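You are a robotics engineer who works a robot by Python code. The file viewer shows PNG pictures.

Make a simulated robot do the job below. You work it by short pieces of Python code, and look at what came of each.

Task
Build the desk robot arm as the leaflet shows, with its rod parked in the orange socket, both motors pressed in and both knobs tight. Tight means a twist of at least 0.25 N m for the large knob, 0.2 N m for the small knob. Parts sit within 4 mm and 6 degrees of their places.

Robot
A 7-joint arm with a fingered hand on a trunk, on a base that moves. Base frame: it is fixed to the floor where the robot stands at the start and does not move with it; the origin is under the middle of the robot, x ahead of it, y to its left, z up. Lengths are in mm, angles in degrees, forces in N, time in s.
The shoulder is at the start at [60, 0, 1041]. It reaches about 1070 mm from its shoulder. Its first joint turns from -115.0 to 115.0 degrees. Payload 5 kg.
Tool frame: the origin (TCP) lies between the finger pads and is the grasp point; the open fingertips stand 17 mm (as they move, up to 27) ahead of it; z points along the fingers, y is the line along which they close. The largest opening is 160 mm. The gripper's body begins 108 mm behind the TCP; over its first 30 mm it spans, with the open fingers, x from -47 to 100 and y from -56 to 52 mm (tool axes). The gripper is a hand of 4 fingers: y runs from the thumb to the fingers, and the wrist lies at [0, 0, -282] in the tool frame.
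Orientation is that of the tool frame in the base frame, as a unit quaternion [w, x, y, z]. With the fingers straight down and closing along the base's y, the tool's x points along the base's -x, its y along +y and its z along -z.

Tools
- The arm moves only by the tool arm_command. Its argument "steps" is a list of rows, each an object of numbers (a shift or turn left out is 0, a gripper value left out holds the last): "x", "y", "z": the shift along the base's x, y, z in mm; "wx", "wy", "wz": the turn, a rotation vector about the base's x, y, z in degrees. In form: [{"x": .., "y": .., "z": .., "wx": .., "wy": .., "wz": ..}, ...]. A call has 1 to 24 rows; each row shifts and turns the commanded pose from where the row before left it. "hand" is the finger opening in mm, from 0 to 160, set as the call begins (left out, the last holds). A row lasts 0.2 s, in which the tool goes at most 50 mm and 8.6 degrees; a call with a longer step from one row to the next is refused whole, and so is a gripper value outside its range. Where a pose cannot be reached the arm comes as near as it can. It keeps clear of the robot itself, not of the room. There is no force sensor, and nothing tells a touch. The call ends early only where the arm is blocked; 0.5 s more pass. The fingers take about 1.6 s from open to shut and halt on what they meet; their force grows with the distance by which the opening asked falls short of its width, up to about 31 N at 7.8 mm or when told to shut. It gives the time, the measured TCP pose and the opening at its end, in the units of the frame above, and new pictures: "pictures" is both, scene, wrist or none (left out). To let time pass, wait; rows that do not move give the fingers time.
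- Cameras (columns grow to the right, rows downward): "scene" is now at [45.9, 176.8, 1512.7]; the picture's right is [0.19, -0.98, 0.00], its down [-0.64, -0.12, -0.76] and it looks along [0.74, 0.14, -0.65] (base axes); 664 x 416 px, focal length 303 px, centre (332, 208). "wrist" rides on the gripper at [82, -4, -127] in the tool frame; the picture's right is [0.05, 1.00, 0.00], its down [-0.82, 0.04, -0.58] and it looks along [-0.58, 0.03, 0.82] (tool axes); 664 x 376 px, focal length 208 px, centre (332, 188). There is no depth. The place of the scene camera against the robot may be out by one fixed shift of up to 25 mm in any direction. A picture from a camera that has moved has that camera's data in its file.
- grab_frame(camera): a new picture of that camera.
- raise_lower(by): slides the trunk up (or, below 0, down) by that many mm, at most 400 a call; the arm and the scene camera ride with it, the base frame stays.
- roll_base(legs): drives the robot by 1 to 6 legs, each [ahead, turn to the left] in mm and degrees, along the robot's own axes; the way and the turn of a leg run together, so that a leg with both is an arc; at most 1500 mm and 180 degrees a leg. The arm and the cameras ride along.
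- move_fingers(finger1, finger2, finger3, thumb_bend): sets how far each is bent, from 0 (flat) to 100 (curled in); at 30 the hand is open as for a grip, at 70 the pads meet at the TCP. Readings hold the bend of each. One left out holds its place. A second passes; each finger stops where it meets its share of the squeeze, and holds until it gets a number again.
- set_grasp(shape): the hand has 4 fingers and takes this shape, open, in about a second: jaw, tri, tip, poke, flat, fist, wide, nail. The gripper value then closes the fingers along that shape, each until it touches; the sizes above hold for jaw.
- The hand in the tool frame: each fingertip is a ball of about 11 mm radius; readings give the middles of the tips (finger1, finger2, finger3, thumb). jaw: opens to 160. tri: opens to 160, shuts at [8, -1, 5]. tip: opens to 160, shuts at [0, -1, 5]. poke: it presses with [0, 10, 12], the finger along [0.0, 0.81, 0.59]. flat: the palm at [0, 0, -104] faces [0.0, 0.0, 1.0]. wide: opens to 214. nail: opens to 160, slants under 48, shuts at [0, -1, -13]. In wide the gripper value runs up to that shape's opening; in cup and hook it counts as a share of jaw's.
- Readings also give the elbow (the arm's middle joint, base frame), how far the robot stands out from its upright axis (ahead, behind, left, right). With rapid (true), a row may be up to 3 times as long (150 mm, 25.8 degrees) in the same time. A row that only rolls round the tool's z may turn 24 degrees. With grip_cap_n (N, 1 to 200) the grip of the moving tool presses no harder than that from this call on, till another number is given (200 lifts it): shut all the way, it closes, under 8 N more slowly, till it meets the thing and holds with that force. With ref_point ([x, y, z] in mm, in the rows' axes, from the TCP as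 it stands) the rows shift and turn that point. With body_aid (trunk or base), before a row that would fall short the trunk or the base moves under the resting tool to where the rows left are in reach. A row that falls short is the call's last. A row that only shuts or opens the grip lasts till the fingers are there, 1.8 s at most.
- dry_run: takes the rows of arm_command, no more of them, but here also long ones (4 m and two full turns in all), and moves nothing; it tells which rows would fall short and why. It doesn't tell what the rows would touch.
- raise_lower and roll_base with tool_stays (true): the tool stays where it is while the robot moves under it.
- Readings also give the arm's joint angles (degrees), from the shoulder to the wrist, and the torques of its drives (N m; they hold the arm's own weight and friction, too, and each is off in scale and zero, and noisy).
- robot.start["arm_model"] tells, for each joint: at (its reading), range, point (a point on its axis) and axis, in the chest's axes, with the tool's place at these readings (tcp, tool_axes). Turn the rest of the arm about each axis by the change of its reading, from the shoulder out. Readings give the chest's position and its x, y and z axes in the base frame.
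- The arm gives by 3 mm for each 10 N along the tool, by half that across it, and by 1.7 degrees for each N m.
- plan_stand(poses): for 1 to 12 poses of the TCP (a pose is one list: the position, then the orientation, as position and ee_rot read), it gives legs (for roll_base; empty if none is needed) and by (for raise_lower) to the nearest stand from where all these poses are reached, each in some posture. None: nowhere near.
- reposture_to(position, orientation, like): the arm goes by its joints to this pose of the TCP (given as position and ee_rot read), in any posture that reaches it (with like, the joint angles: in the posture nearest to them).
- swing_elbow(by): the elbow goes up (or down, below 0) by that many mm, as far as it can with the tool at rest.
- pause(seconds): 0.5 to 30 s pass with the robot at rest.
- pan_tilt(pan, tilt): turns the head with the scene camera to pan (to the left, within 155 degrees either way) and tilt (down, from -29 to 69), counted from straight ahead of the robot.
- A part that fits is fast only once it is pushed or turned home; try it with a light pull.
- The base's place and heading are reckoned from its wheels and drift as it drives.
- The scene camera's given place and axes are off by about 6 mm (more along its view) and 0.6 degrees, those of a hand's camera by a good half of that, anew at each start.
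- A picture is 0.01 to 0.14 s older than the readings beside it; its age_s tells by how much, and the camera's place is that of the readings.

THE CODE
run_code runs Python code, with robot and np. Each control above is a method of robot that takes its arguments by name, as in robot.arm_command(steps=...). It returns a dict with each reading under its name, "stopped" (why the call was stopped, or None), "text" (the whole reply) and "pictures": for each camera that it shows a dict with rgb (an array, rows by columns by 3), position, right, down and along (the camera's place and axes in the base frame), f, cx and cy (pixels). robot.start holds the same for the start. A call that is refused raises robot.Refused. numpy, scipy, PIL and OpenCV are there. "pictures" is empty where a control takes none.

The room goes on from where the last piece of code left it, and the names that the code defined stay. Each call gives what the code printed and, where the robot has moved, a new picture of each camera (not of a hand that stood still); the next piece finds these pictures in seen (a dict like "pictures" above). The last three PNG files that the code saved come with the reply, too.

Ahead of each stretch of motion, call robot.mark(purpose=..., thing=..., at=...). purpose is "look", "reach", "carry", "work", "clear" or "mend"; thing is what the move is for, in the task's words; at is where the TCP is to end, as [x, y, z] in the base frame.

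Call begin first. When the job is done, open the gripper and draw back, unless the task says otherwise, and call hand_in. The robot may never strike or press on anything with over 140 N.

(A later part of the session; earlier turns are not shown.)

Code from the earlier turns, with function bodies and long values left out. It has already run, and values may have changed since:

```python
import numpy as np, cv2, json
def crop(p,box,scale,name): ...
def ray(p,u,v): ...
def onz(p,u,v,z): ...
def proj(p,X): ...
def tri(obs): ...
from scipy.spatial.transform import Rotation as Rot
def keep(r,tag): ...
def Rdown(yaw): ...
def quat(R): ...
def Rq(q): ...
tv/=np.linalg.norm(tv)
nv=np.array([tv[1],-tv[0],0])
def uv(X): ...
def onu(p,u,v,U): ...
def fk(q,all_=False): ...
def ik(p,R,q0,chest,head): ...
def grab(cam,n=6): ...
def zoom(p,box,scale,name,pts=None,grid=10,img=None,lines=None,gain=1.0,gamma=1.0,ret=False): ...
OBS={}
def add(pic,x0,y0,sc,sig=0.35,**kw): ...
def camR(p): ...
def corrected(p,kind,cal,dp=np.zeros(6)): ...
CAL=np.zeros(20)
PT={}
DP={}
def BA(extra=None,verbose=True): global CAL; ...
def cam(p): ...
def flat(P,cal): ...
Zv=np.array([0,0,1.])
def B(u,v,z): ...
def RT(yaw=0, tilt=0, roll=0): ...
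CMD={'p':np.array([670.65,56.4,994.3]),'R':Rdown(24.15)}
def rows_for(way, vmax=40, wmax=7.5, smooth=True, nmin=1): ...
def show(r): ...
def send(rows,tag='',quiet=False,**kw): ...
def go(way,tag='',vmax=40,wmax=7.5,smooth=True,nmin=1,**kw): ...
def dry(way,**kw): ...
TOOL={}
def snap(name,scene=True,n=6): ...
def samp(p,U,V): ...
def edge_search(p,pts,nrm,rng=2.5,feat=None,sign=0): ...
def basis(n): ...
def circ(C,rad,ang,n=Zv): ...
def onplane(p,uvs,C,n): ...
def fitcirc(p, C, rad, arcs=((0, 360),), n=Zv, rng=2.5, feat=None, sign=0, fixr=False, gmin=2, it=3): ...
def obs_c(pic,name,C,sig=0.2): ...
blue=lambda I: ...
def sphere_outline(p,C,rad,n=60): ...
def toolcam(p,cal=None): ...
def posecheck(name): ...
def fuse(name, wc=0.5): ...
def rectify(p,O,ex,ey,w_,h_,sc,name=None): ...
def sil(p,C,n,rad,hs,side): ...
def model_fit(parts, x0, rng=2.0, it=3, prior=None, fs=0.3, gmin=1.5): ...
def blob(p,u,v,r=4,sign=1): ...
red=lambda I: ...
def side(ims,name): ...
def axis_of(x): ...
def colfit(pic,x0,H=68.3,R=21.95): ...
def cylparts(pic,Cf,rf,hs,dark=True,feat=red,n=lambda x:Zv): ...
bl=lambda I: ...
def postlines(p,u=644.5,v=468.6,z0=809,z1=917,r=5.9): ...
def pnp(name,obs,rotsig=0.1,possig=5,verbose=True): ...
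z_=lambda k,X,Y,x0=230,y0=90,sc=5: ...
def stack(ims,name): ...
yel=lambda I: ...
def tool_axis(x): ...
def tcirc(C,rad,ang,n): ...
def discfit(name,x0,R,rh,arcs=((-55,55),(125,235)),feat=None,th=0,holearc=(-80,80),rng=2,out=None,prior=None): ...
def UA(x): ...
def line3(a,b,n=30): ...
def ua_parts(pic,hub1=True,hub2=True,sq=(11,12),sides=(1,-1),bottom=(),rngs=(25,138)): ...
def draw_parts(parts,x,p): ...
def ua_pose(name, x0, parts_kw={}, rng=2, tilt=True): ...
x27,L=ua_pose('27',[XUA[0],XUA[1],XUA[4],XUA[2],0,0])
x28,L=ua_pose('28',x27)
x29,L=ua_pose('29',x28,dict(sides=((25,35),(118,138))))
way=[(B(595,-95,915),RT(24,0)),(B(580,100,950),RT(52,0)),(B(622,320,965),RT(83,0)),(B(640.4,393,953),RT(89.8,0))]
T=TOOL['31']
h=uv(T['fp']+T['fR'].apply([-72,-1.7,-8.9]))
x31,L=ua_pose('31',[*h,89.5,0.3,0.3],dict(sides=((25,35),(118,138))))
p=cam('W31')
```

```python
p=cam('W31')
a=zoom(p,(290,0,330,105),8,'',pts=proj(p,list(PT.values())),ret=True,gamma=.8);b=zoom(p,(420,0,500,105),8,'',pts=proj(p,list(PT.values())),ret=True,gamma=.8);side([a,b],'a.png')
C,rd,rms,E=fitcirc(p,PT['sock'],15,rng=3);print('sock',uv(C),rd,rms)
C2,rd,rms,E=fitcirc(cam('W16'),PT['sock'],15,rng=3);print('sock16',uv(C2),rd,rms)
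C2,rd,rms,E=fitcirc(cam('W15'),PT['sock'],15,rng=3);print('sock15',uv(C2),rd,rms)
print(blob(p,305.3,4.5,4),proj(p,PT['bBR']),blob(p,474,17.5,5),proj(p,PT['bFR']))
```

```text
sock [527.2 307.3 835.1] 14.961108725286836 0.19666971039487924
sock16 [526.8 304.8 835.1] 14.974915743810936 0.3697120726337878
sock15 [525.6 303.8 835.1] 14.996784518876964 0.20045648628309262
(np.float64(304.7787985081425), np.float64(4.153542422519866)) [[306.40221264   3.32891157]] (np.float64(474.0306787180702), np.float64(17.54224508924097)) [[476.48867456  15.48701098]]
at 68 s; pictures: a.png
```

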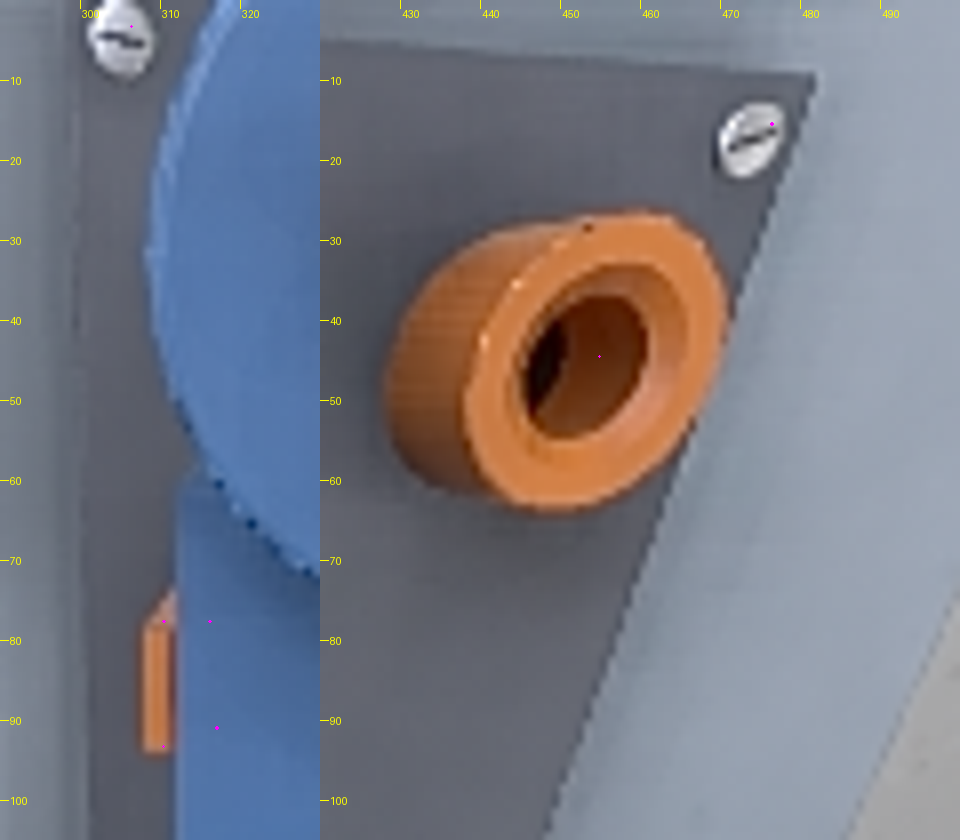

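```python
add('W31',290,0,8,sig=.3,bBR=(121,39),rBR=(144,626),rBL=(144,752))
add('W31',420,0,8,sig=.3,bFR=(752-320,139))
for pic in ('W31','W16','W15'):
    C,rd,rms,E=fitcirc(cam(pic),PT['sock'],15,rng=3);obs_c(pic,'sock',C,.25)
for pic,k,(u,v),rr in (('W16','bFR',(82,17),7),('W16','bFL',(386,37),7),('W16','bBL',(355.7,201.7),4),('W15','bFR',(165,142),4),('W25','bBR',(212.5,132.5),4)):
    a,b=blob(cam(pic),u,v,rr);print(pic,k,round(a,1),round(b,1),np.round(proj(cam(pic),PT[k]),1));OBS[(pic,k)]=(a,b,.5)
BA(flat,verbose=False);print(np.round(CAL,2))
for k,v in DP.items(): print(k,np.round(uv(v[:3]),1),np.round(v[3:],2))
for k in ('rfF','rfB','rFL','rBL','rFR','rBR','bBL','bBR','bFL','bFR','sock','tip'): print(k,uv(PT[k]))
print({k:np.round(proj(cam('W31'),PT[k])[0]-o[:2],1) for (pp,k),o in OBS.items() if pp=='W31'})
x31,L=ua_pose('31',x31,dict(sides=((25,35),(118,138))))
```

```text
W16 bFR 82.2 17.9 [[80.7 17. ]]
W16 bFL 384.7 36.7 [[384.1  38.4]]
W16 bBL 354.2 201.4 [[355.6 201.7]]
W15 bFR 164.1 143.7 [[167.5 143.8]]
W25 bBR 212.5 132.1 [[212.1 132.3]]
[-5.85  0.9   7.31 -0.05 -0.16  0.39 -1.98 -1.14 -2.72  0.11 -0.27 -0.04
 -2.07 -1.06 -0.05 -2.56  8.15 12.47  0.   -0.  ]
Ss [ 0.1 -0.  -0. ] [ 0.   -0.02 -0.  ]
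Ws [-0.1 -0.   0.2] [ 0.01 -0.01 -0.05]
s2 [-0.1  0.1  0. ] [ 0.01  0.02 -0.  ]
w0 [ 0.1 -0.1  0.1] [-0.01 -0.04 -0.01]
W1 [-0.5  0.1 -0.2] [-0.01  0.04 -0.01]
W2 [ 0.2 -0.3  0. ] [-0.01 -0.01  0.01]
W4 [ 0.2  0.1 -0.1] [ 0.   -0.02  0.01]
W5 [ 0.1  0.1 -0.2] [ 0.02 -0.    0.05]
W6 [-0.  -0.1 -0.1] [0.01 0.   0.03]
W8 [-0.1 -0.  -0.1] [-0.03  0.01  0.  ]
W9 [-0.2 -0.4  0.2] [-0.05 -0.02 -0.08]
W10 [-0.6  0.3 -0.5] [ 0.01  0.07 -0.02]
W11 [1.2 0.4 2. ] [ 0.04  0.02 -0.04]
W15 [ 0.2  0.1 -0.2] [ 0.06 -0.01  0.01]
W24 [0.  0.2 0. ] [ 0.   -0.    0.01]
W25 [0.3 0.1 0.2] [ 0.01 -0.03  0.  ]
W26 [0.3 0.  0.2] [ 0.02 -0.02  0.02]
W16 [0.  0.  0.3] [-0.   -0.01 -0.02]
W31 [-0.3 -0.1  0.1] [-0.03 -0.    0.02]
rfF [624.7 347.2 883.2]
rfB [659.2 346.2 882.7]
rFL [619.9 346.5 890.6]
rBL [664.5 346.8 891.1]
rFR [619.8 335.1 891. ]
rBR [664.2 334.8 891.8]
bBL [676.3 498.5 810.3]
bBR [674.2 280.7 810.2]
bFL [505.4 499.7 810.3]
bFR [503.5 282.5 810.3]
sock [526.7 307.1 835.9]
tip [643.  465.9 924.6]
{'bBR': array([-0.2, -0.1]), 'rBR': array([0.1, 0.2]), 'rBL': array([0.2, 0.1]), 'bFR': array([ 0.1, -0.1]), 'sock': array([-0. , -0.1])}
31 hole top [640.3 466.  961.4] ang,pitch,roll [89.53  0.26  0.75] pin hub [639.  305.8 960.6] rms 0.45 | hole in tool [-72.2  -0.2  -7.8]
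at 68 s; pictures: none, as the robot has not moved
```

```python
r=go([(B(642.9,392.9,947),None),(B(642.9,392.9,921),None)],'upper arm on post',vmax=8)
snap('32',scene=False);fuse('32');posecheck('32')
x32,L=ua_pose('32',x31+[2.5,0,-32,0,0,0],dict(sides=((25,35),(118,138))))
p=cam('W32');zoom(p,(260,40,420,290),4,'a.png',gamma=.8,pts=proj(p,[PT[k] for k in ('rFL','rBL','rFR','rBR','tip')]))
```

```text
t 69.2 uvz [641.  393.8 921.5] err [-1.9  0.9  0.5] rot err [0.28 0.23 0.09] open 29.0 stopped None
  q [-17.8, 44.3, 45.5, 77.3, -55.9, 84.3, -139.7] tau [1.63, -28.06, 5.65, -9.51, -0.43, -0.02, 0.16] chest z 1039.9
  tips [[29.4, 24.0, 5.9], [-0.1, 24.9, 5.7], [-30.2, 24.4, 6.4], [0.1, -26.8, 4.8]] [63.0, 63.0, 63.0, 63.0]
cam-derived [642.5 393.5 921.5] reading [641.  393.8 921.5] cmd [642.9 392.9 921. ] | rot vs cmd: cam [0.29 0.22 0.12] reading [0.28 0.23 0.09]
32 hole top [642.6 465.7 930.6] ang,pitch,roll [89.88  1.34  0.9 ] pin hub [642.4 305.6 926.8] rms 0.38 | hole in tool [-72.3  -0.   -8.7]
at 69 s; pictures: scene, wrist, a.png
```

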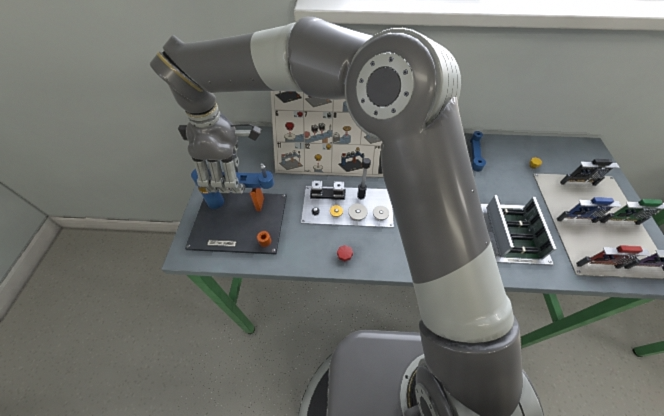

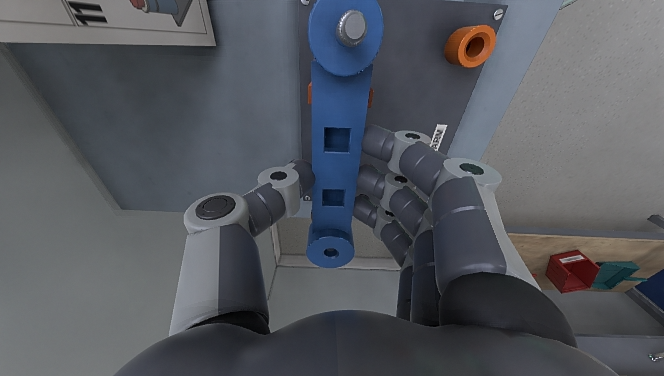

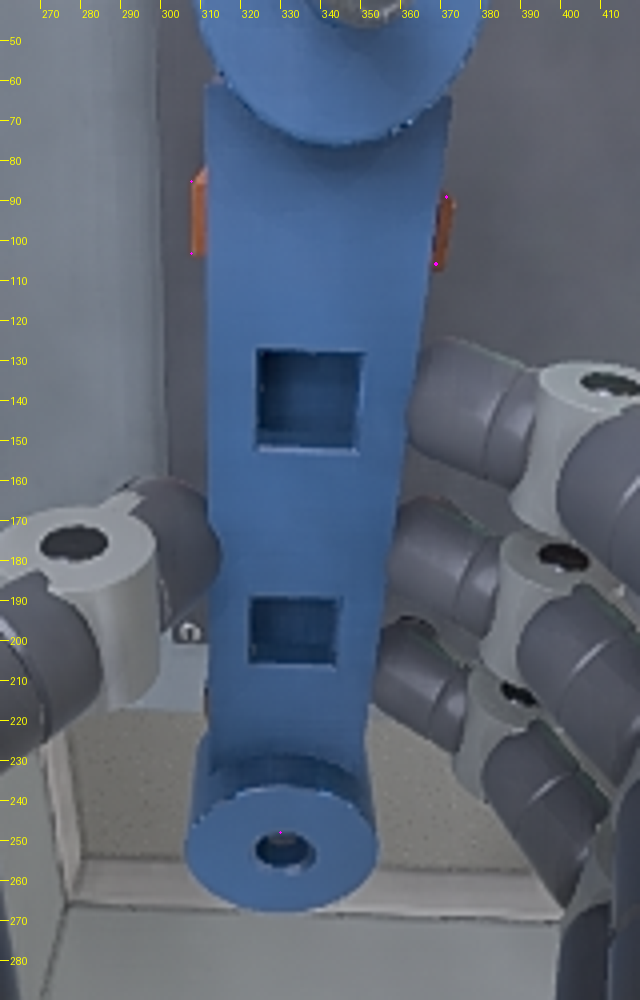

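```python
def about(P,Rd,dp=np.zeros(3)):
    return (np.array(P)+Rd.apply(CMD['p']-np.array(P))+dp,Rd*CMD['R'])
Rd=Rot.from_rotvec(np.radians(-1.1*nv+0.7*tv))
p1,R1=about(B(642.7,465.8,917),Rd,B(-0.5,0.2,0))
print(uv(p1))
r=go([(p1-Zv*3,R1),(p1-Zv*21,R1)],'upper arm down',vmax=6)
snap('33');fuse('33');posecheck('33')
x33,L=ua_pose('33',x32+[0,0,-21,0,-1,-.7],dict(sides=((25,35),(135,140))))
p=cam('W33');zoom(p,(260,40,420,290),4,'a.png',gamma=.8,pts=proj(p,[PT[k] for k in ('rFL','rBL','rFR','rBR','tip')]))
zoom(cam('S33'),(170,140,290,220),10,'b.png',gamma=.8)
```

```text
[642.5 393.2 922.4]
t 70.4 uvz [641.6 394.1 903.6] err [-0.9  0.9  2.2] rot err [ 0.02 -0.04  0.25] open 29.2 stopped None
  q [-18.9, 46.0, 44.4, 76.9, -56.6, 84.2, -139.3] tau [1.79, -27.67, 5.78, -8.54, -0.24, 0.34, 0.06] chest z 1039.9
  tips [[30.3, 25.4, 6.7], [-0.1, 24.9, 5.7], [-30.2, 24.4, 6.4], [0.1, -26.8, 4.8]] [63.0, 63.0, 63.0, 63.0]
cam-derived [642.2 393.7 902.1] reading [641.6 394.1 903.6] cmd [642.5 393.2 901.4] | rot vs cmd: cam [ 0.14 -0.01  0.23] reading [ 0.02 -0.04  0.25]
33 hole top [642.8 466.  909.7] ang,pitch,roll [89.57  0.22  0.98] pin hub [641.6 305.9 909.1] rms 0.4 | hole in tool [-72.2  -0.6  -8.8]
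at 70 s; pictures: scene, wrist, a.png, b.png
```

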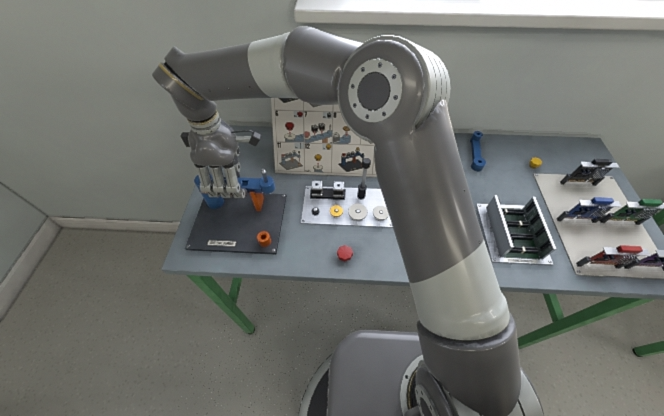

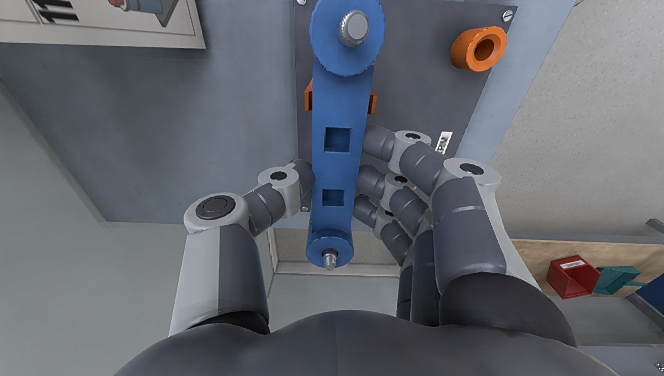

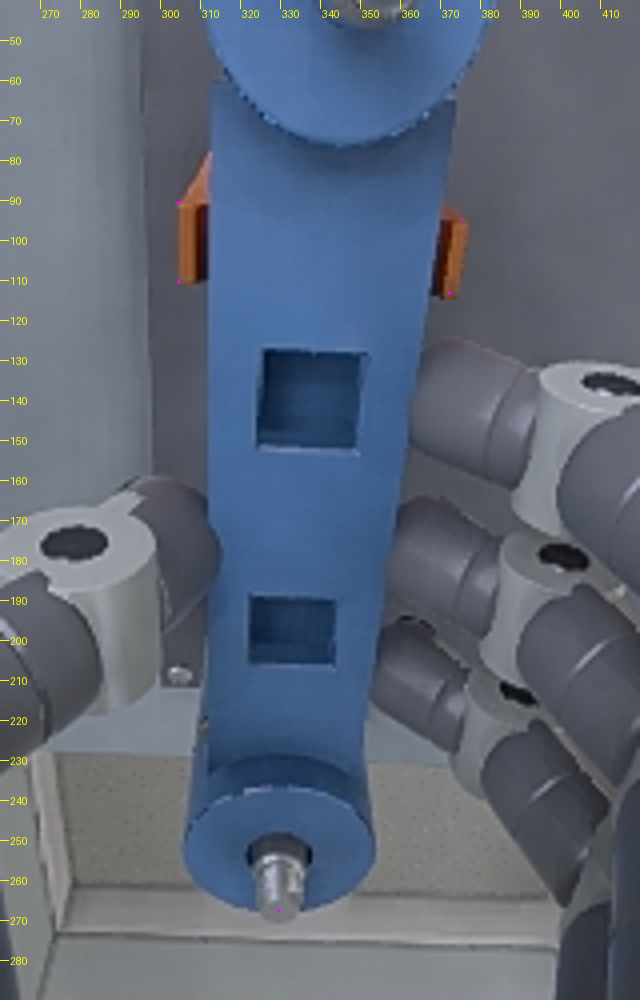

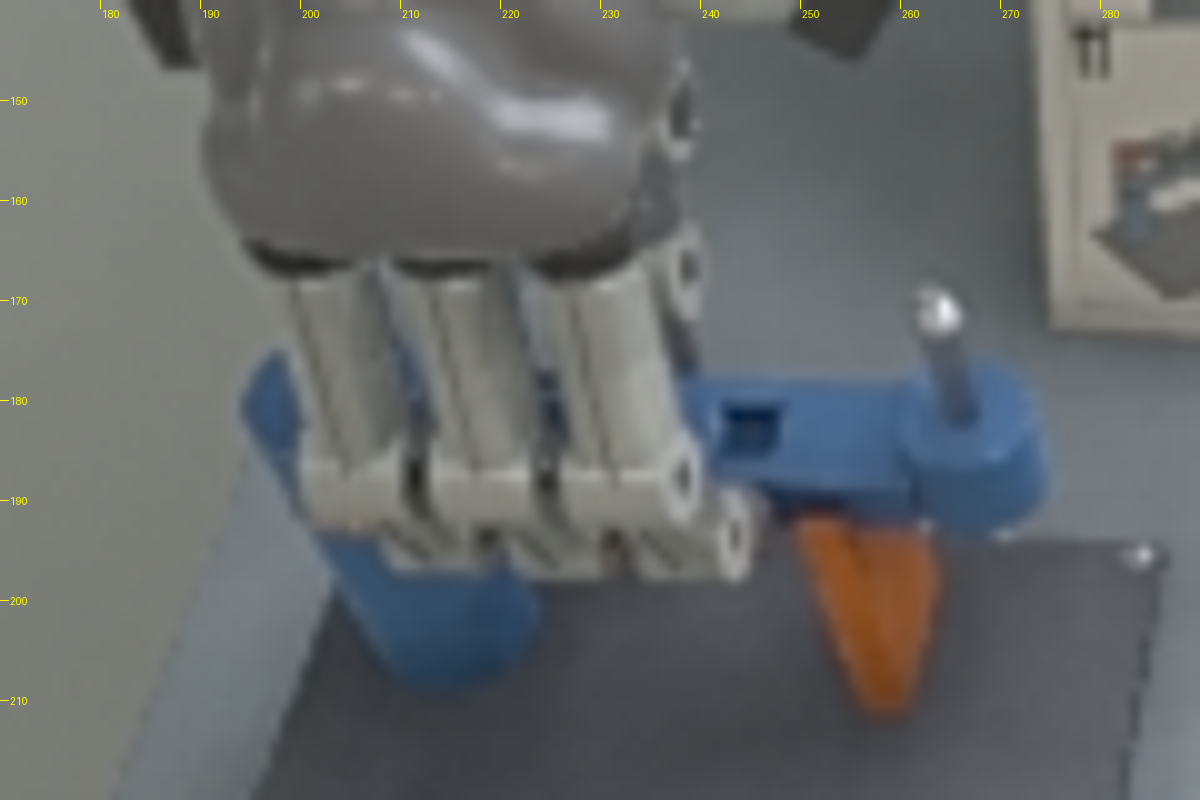

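```python
r=go([(CMD['p']-Zv*1.0,None)],'seat',quiet=True)
robot.mark(purpose='clear',thing='upper arm',at=list(B(630,385,975)))
r=send([dict(x=0)]*2,'release upper arm',hand=56,grip_cap_n=200)
snap('34',scene=False);fuse('34');x34,L=ua_pose('34',x33)
r=go([(B(642,393,940),None),(B(630,385,975),RT(84,0))],'clear upper arm')
snap('35');fuse('35');x35,L=ua_pose('35',x34)
p=cam('W35');zoom(p,(230,10,470,250),4,'a.png',gamma=.8,lines=L,pts=proj(p,[PT[k] for k in ('rFL','rBL','rFR','rBR','tip','bBR')]))
for k in ('w1c','w1','w2c','y2c','rod','m1','m2','tFL','tFR'): print(k,uv(PT[k]))
```

```text
t 72.0 uvz [642.1 393.3 900. ] err [-0.4  0.1 -0.4] rot err [ 0.11 -0.1   0.25] open 55.5 stopped None
  q [-19.0, 46.3, 44.2, 76.9, -56.7, 84.1, -139.2] tau [0.02, -28.0, 6.59, -8.99, 0.05, 0.05, 0.07] chest z 1039.8
  tips [[29.9, 39.0, 6.5], [-0.1, 38.1, 6.2], [-30.1, 39.6, 7.1], [0.5, -39.6, 3.7]] [56.0, 56.0, 56.0, 56.0]
34 hole top [642.4 465.8 910. ] ang,pitch,roll [8.957e+01 4.000e-02 2.300e-01] pin hub [641.2 305.7 909.9] rms 0.37 | hole in tool [-72.6   0.2 -11.3]
t 73.1 uvz [630.2 383.6 975.3] err [ 0.2 -1.4  0.3] rot err [ 0.09 -0.07  0.1 ] open 55.4 stopped None
  q [-16.9, 39.5, 46.6, 76.9, -55.1, 90.0, -137.2] tau [-0.37, -25.93, 5.85, -10.21, -0.02, 0.02, 0.04] chest z 1041.3
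  tips [[29.9, 39.0, 6.5], [0.1, 38.6, 6.2], [-30.1, 39.6, 7.1], [0.5, -39.6, 3.7]] [56.0, 56.0, 56.0, 56.0]
35 hole top [642.5 466.5 910. ] ang,pitch,roll [8.963e+01 6.000e-02 2.500e-01] pin hub [641.5 306.4 909.8] rms 0.21 | hole in tool [-82.8  -3.5  65.1]
w1c [624.3  71.4 818.4]
w1 [624.1  71.  820.2]
w2c [623.7   9.3 818.4]
y2c [625.  129.4 816.2]
rod [686.7  57.7 946.3]
m1 [687.2 185.6 849. ]
m2 [686.4 125.7 849. ]
tFL [596.4 216.7 804.2]
tFR [593.9 -17.  804.2]
at 73 s; pictures: scene, wrist, a.png
```

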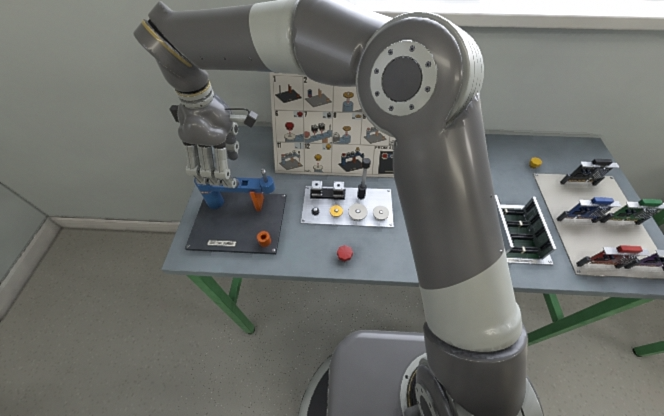

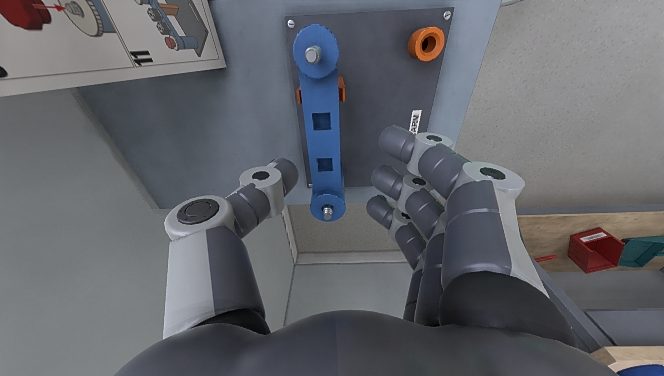

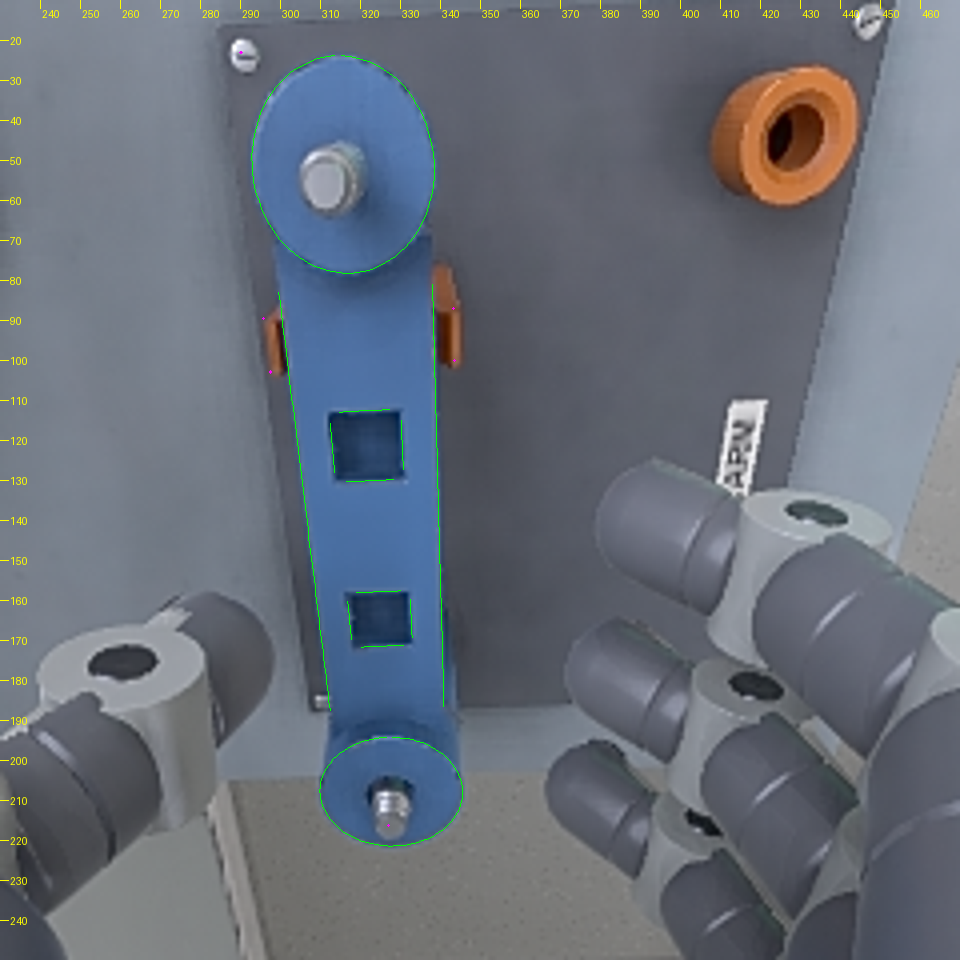

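```python
def toolbox(pic,name,pts):
    T=TOOL[name];return proj(cam(pic),T['fp']+T['fR'].apply(pts))
ims=[]
for nm,box in (('35',(155,70,275,200)),('15',(110,75,230,205))):
    L=[toolbox('S'+nm,nm,[[x,0,-200],[x,0,-100]]) for x in (-90,-70,-50,0)]+[toolbox('S'+nm,nm,[[-100,0,z],[0,0,z]]) for z in (-180,-160,-140,-120,-100)]
    ims.append(zoom(cam('S'+nm),box,6,'',lines=L,ret=True,gamma=.8))
side(ims,'a.png')
p=cam('W25');zoom(p,(0,45,150,115),9,'b.png',lines=[proj(p,circ(PT['w1c']+Zv*d,26,np.arange(0,361,5))) for d in (0,-6)]+[proj(p,circ(PT['y2c']+Zv*d,18,np.arange(0,361,5))) for d in (0,-4)])
```

```text
at 73 s; pictures: a.png, b.png
```

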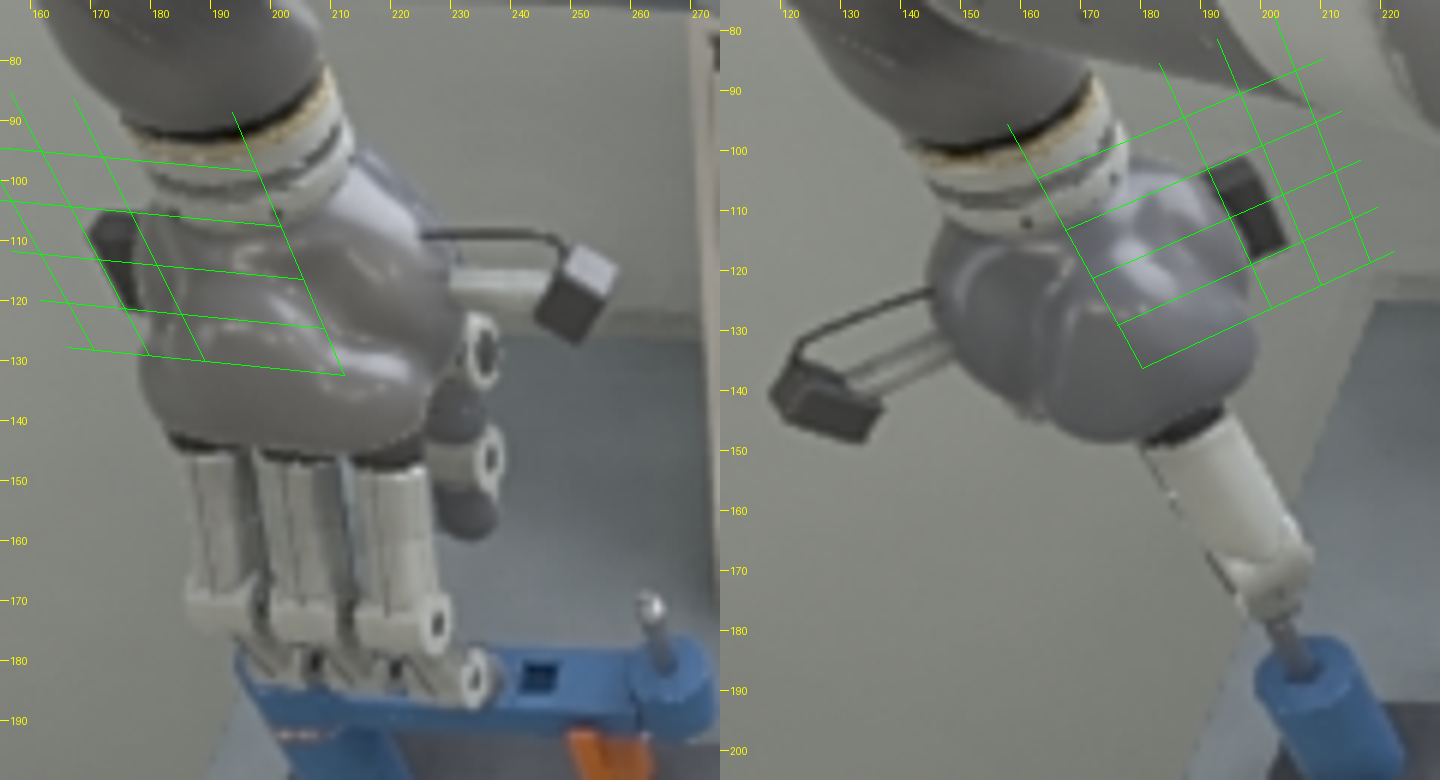

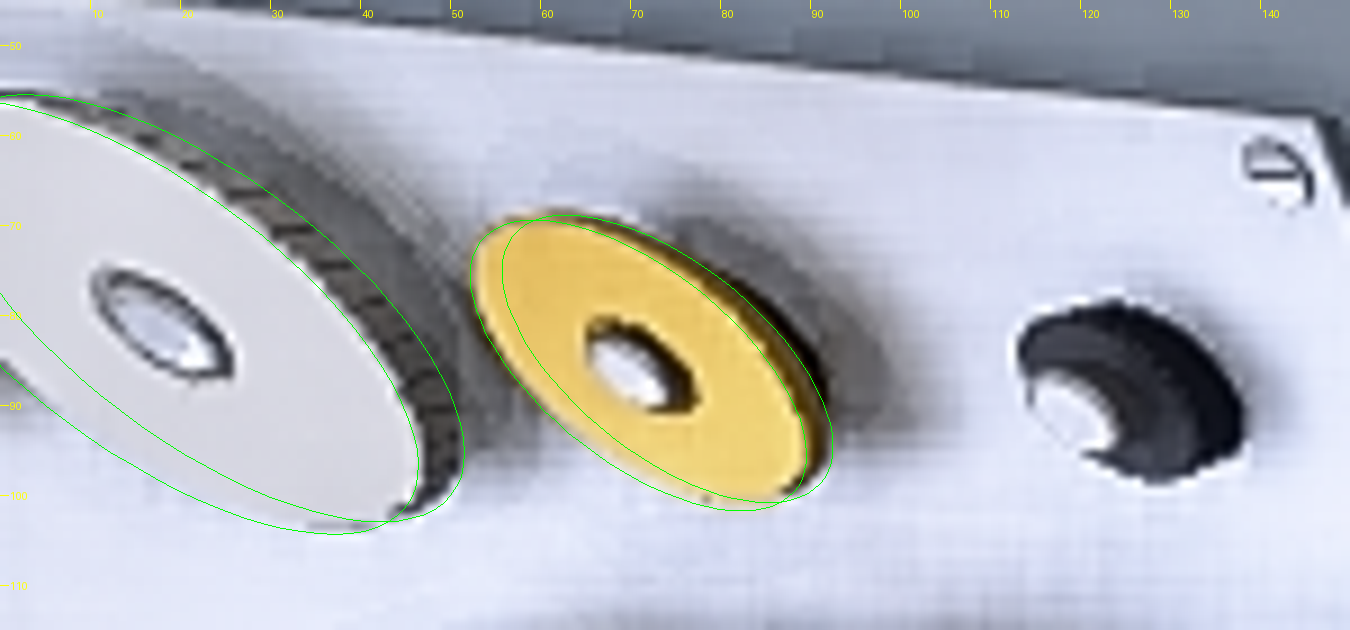

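```python
robot.mark(purpose='reach',thing='large white disc',at=list(B(624.3,72,816.3)))
r=robot.set_grasp(shape='nail');keep(r,'nail')
way=[(B(590,290,990),RT(62,2)),(B(590,130,945),RT(36,6)),(B(617,70,858),RT(30,6))]
r=go(way,'over w1',hand=50,vmax=36)
snap('36');fuse('36');posecheck('36')
p=cam('W36')
C,rd,rms,E=fitcirc(p,PT['w1c'],26);print('w1',uv(C),rd,rms)
zoom(p,(200,90,470,300),5,'a.png',pts=np.vstack([E,proj(p,list(PT.values()))]))
```

```text
t 76.9 uvz [614.8  70.8 857.3] err [-2.2  0.8 -0.7] rot err [-0.07  0.17 -0.13] open 50.2 stopped None
  q [17.7, 16.3, 37.7, 125.5, -25.5, 42.4, -101.4] tau [-0.48, -15.64, 1.15, -7.6, 0.03, -0.2, 0.09] chest z 1041.4
  tips [[30.4, 125.6, -15.1], [0.4, 35.4, -9.5], [-29.9, 125.4, -14.6], [-0.2, -38.8, -13.2]] [1.0, 61.0, 1.0, 43.0]
cam-derived [616.3  70.6 858. ] reading [614.8  70.8 857.3] cmd [617.  70. 858.] | rot vs cmd: cam [-0.03  0.1  -0.12] reading [-0.07  0.17 -0.13]
w1 [624.1  71.2 818.4] 25.850321458359097 0.2080475740413461
at 77 s; pictures: scene, wrist, a.png
```

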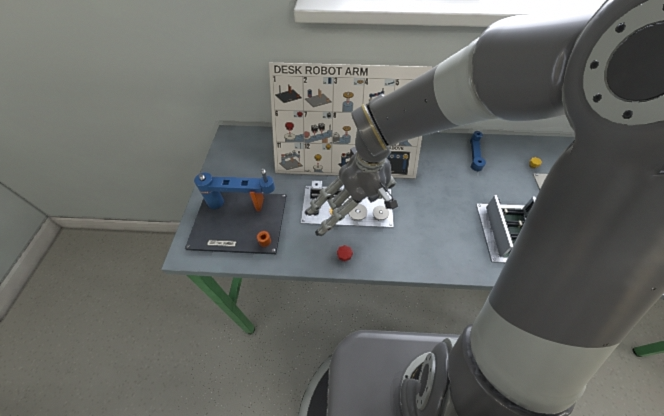

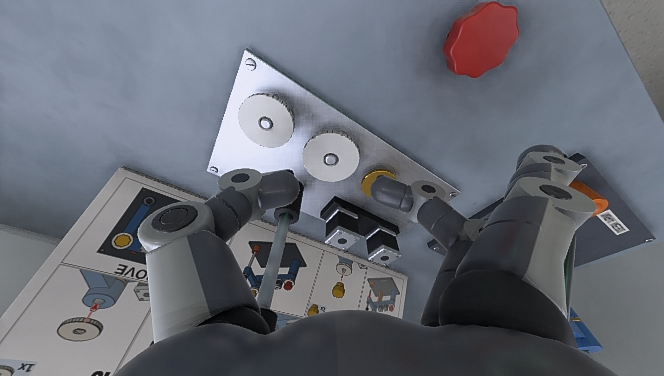

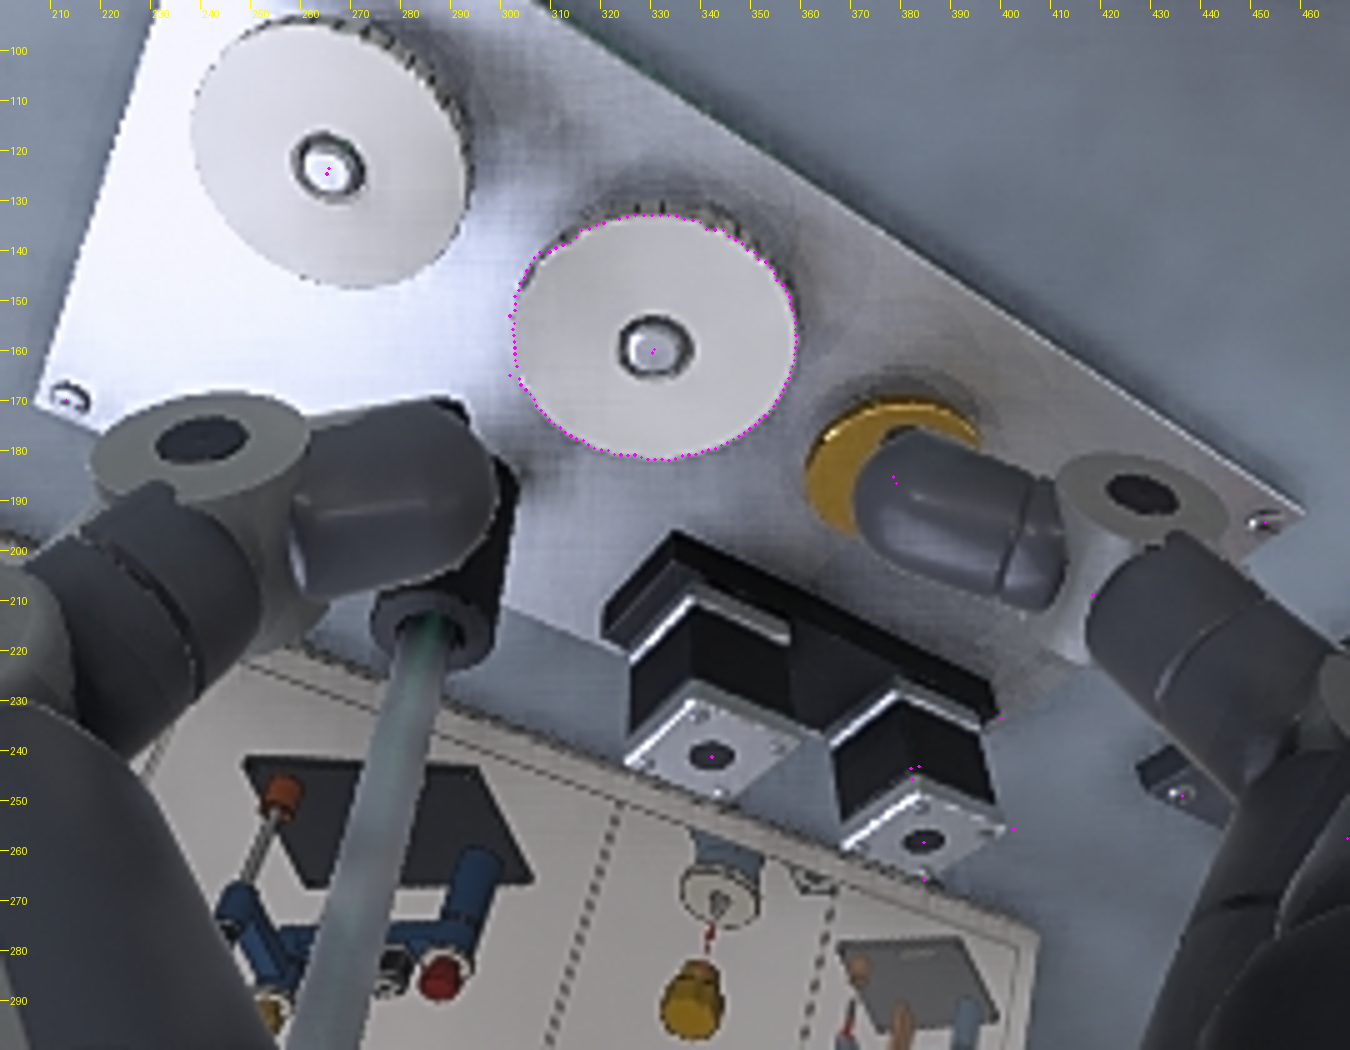

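```python
r=go([(B(623,71.6,835),None),(B(624.1,71.8,816.0),None)],'at w1',vmax=14)
snap('37',scene=False);fuse('37');posecheck('37')
p=cam('W37');T=TOOL['37']
C,rd,rms,E=fitcirc(p,PT['w1c'],26,arcs=((-20,90),(160,270)));print('w1',uv(C),rd,rms,'tool',T['fR'].inv().apply(C-T['fp']))
zoom(p,(200,110,470,300),5,'a.png',pts=np.vstack([E,proj(p,list(PT.values()))]))
```

```text
t 78.3 uvz [622.6  69.8 816.6] err [-1.5 -2.   0.6] rot err [-0.17  0.11 -0.14] open 50.1 stopped None
  q [13.7, 22.1, 33.7, 125.6, -30.3, 36.6, -94.7] tau [0.24, -17.55, 2.46, -7.13, 0.15, -0.31, 0.13] chest z 1041.4
  tips [[30.4, 125.6, -15.1], [0.4, 35.4, -9.5], [-29.9, 125.4, -14.6], [-0.2, -38.8, -13.2]] [1.0, 61.0, 1.0, 43.0]
cam-derived [623.6  71.4 816.4] reading [622.6  69.8 816.6] cmd [624.1  71.8 816. ] | rot vs cmd: cam [-0.09  0.09 -0.08] reading [-0.17  0.11 -0.14]
w1 [623.8  71.3 818.4] 25.90492030872962 0.26157171210005853 tool [-0.36122535 -0.11427959 -2.00348021]
at 78 s; pictures: scene, wrist, a.png
```

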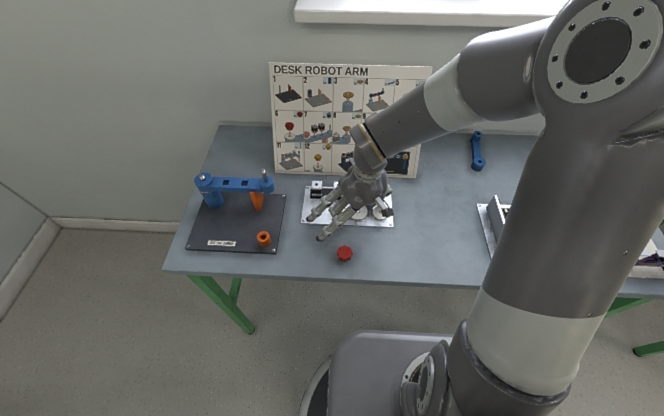

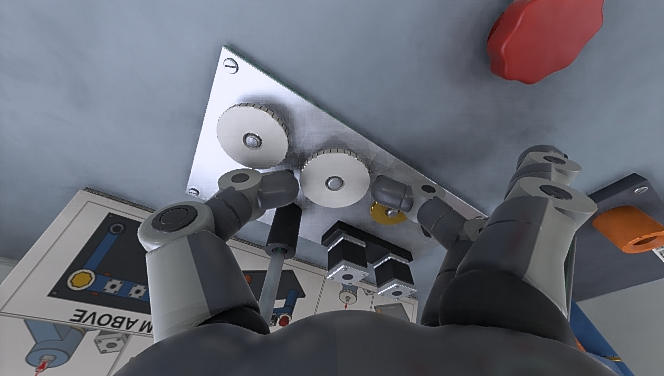

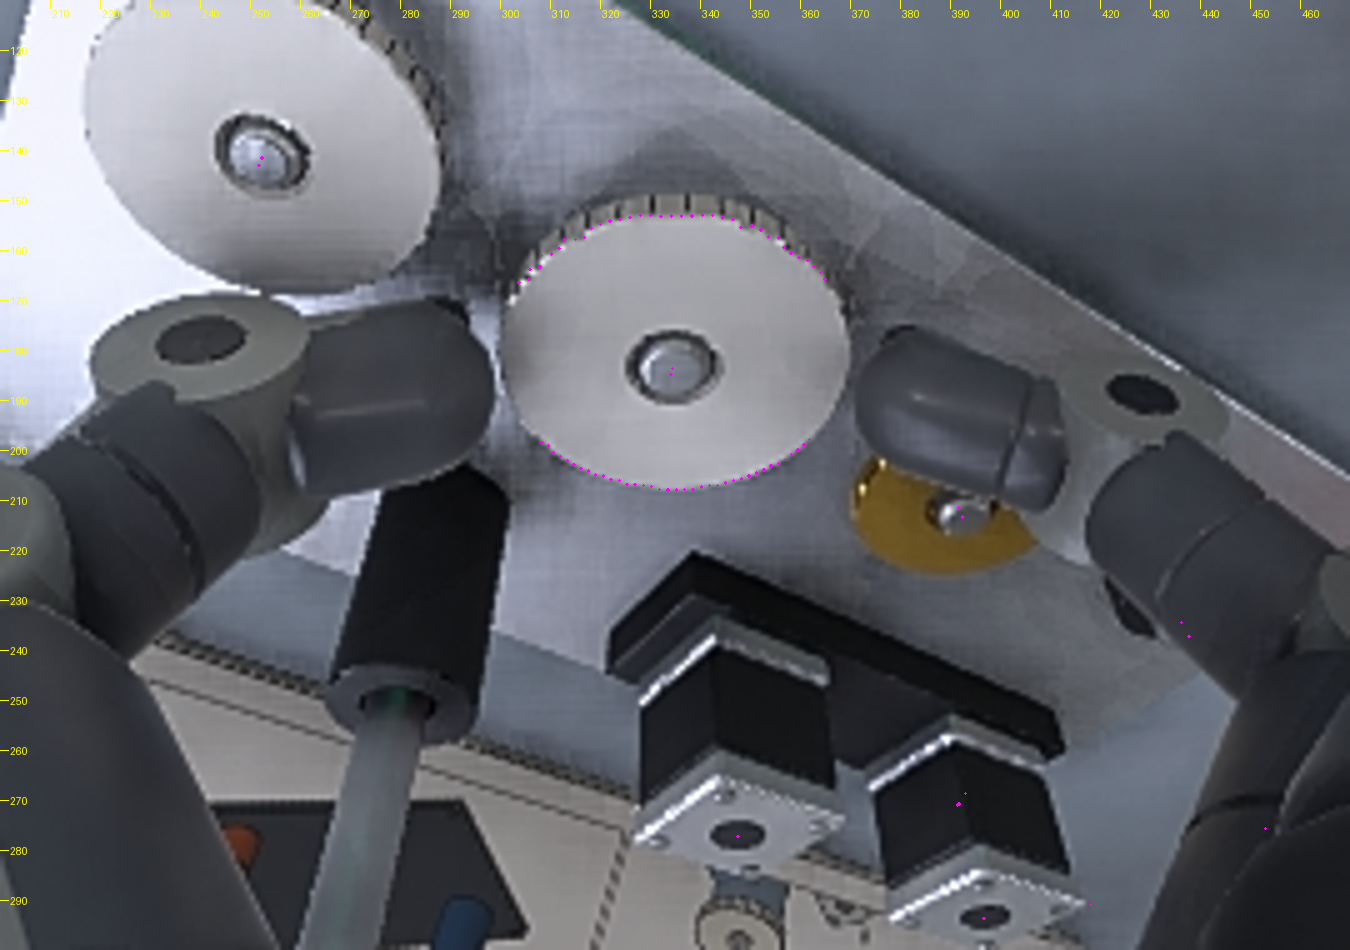

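```python
d=B(-0.4,0.7,-0.4)
r=send([dict(x=d[0],y=d[1],z=d[2])]+[dict(x=0)]*6,'grip w1',hand=28,grip_cap_n=6)
snap('38',scene=False);fuse('38')
robot.mark(purpose='carry',thing='large white disc',at=list(B(643,466,915)))
r=go([(CMD['p']+Zv*18,None)],'lift w1',vmax=7,nmin=4)
snap('39',scene=False);fuse('39')
stack([zoom(cam('W'+k),(240,135,440,225),6,'',gamma=.9,ret=True) for k in ('38','39')],'a.png')
```

```text
t 80.4 uvz [622.7  71.9 817. ] err [-1.  -0.6  1.4] rot err [-0.07  0.17 -0.24] open 43.0 stopped None
  q [13.6, 22.2, 33.7, 125.6, -30.2, 36.6, -94.6] tau [0.49, -17.12, 2.42, -7.88, 0.01, -0.2, 0.06] chest z 1041.4
  tips [[29.0, 97.0, 4.1], [-0.2, 28.7, -12.0], [-31.1, 103.3, 1.2], [0.3, -36.4, -13.6]] [25.0, 66.0, 19.0, 46.0]
t 81.7 uvz [622.5  73.8 833.3] err [-1.2  1.3 -0.3] rot err [-0.12  0.01 -0.09] open 43.0 stopped None
  q [14.9, 20.1, 35.3, 125.2, -28.8, 39.1, -97.0] tau [0.19, -16.46, 1.9, -7.77, 0.05, -0.15, 0.03] chest z 1041.4
  tips [[30.2, 95.5, 4.7], [-0.2, 28.7, -12.0], [-29.4, 96.0, 3.9], [0.3, -36.4, -13.6]] [27.0, 66.0, 26.0, 46.0]
at 82 s; pictures: scene, wrist, a.png
```

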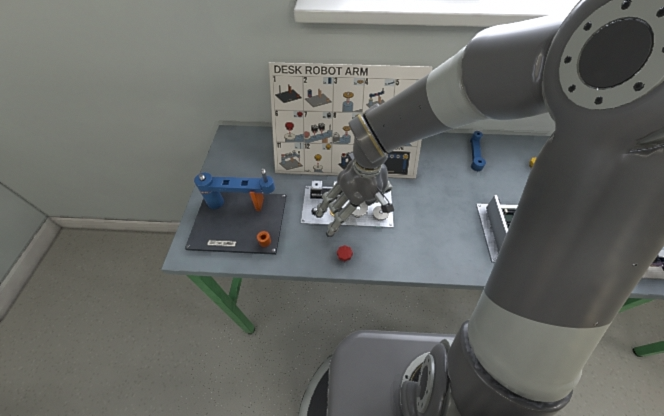

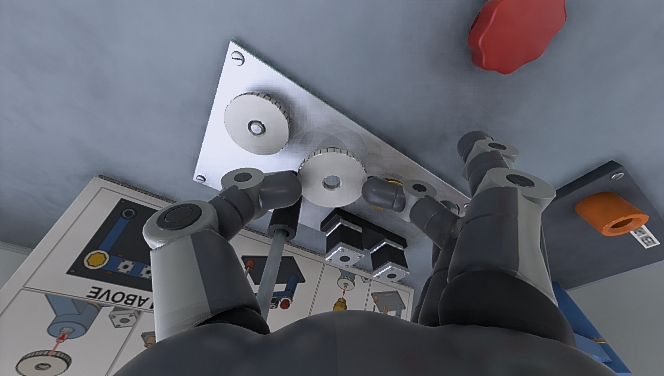

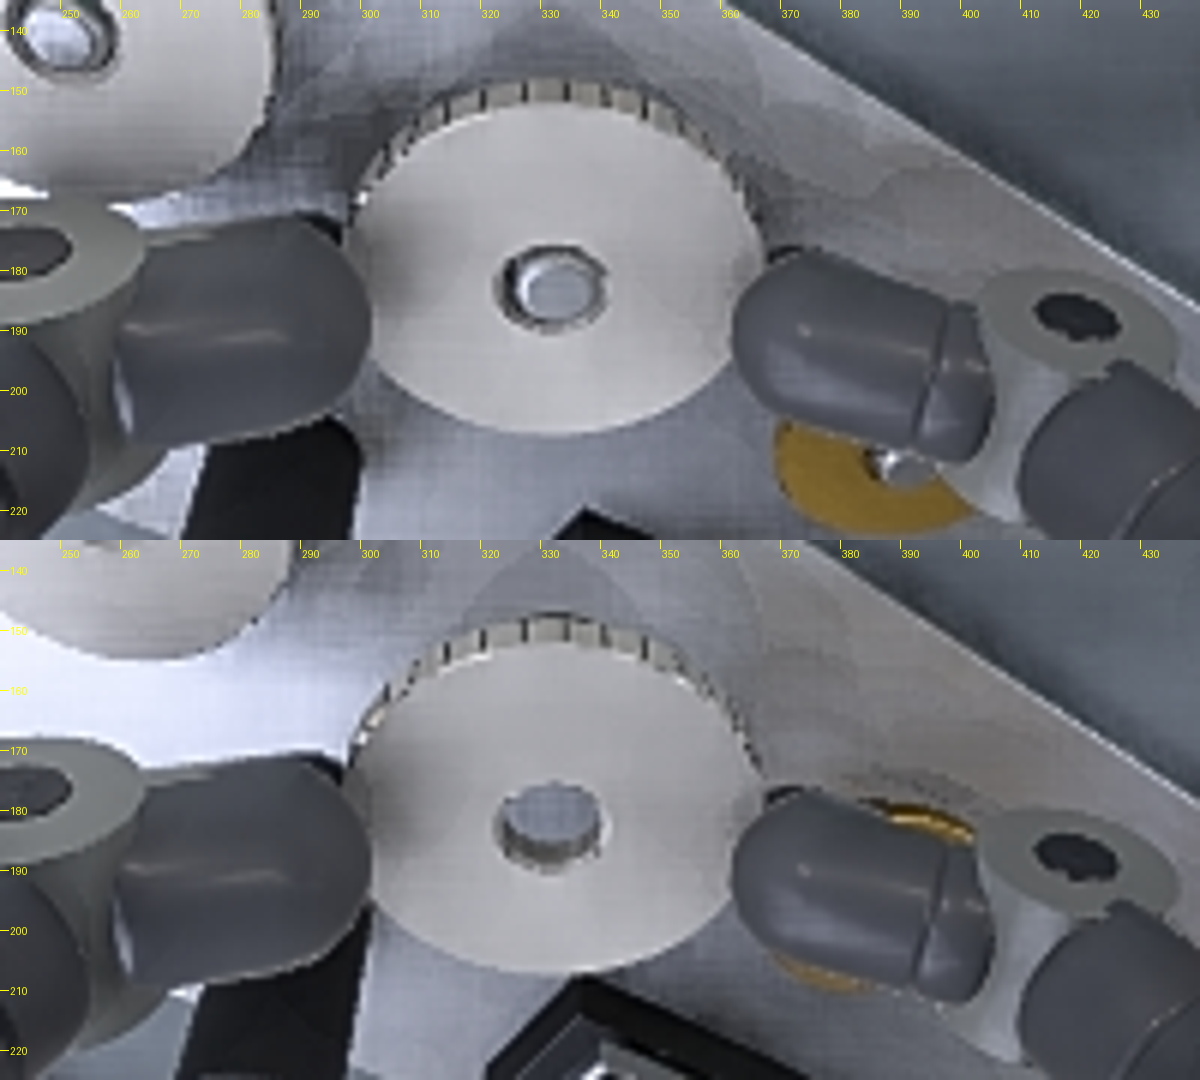

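```python
r=go([(B(610,82,890),None),(B(592,190,975),None),(B(628,410,980),None),(B(642.4,467.3,936),None)],'w1 over post',vmax=36)
snap('40');fuse('40');posecheck('40')
p=cam('W40');T=TOOL['40']
Wc=T['fp']+T['fR'].apply([0.1,-2,-2])
C2,rd,rms,E2=fitcirc(p,Wc,25.9,arcs=((-20,80),(160,260)),fixr=True);print('disc',uv(C2),rd,rms)
zoom(p,(240,90,420,240),7,'a.png',pts=np.vstack([E2,proj(p,list(PT.values()))]),gamma=.9,lines=[proj(p,circ(PT['tip'],4,np.arange(0,361,10))),proj(p,circ(B(642.6,466,910),22,np.arange(0,361,10))),proj(p,circ(B(642.6,466,810),22,np.arange(0,361,10)))])
```

```text
t 85.1 uvz [640.8 466.3 936.1] err [-1.6 -1.   0.1] rot err [-0.22 -0.04 -0.15] open 42.9 stopped None
  q [-29.4, 45.4, 37.7, 69.0, -54.3, 82.3, -76.7] tau [-0.03, -28.77, 5.49, -9.72, 0.06, -0.31, 0.11] chest z 1041.1
  tips [[30.2, 95.5, 4.7], [-0.2, 28.7, -12.0], [-29.4, 96.0, 3.9], [0.0, -35.1, -12.5]] [27.0, 66.0, 26.0, 46.0]
cam-derived [641.8 466.6 936.1] reading [640.8 466.3 936.1] cmd [642.4 467.3 936. ] | rot vs cmd: cam [-0.21 -0.02 -0.15] reading [-0.22 -0.04 -0.15]
disc [643.2 464.4 938.1] 25.9 0.3585271660004212
at 85 s; pictures: scene, wrist, a.png
```

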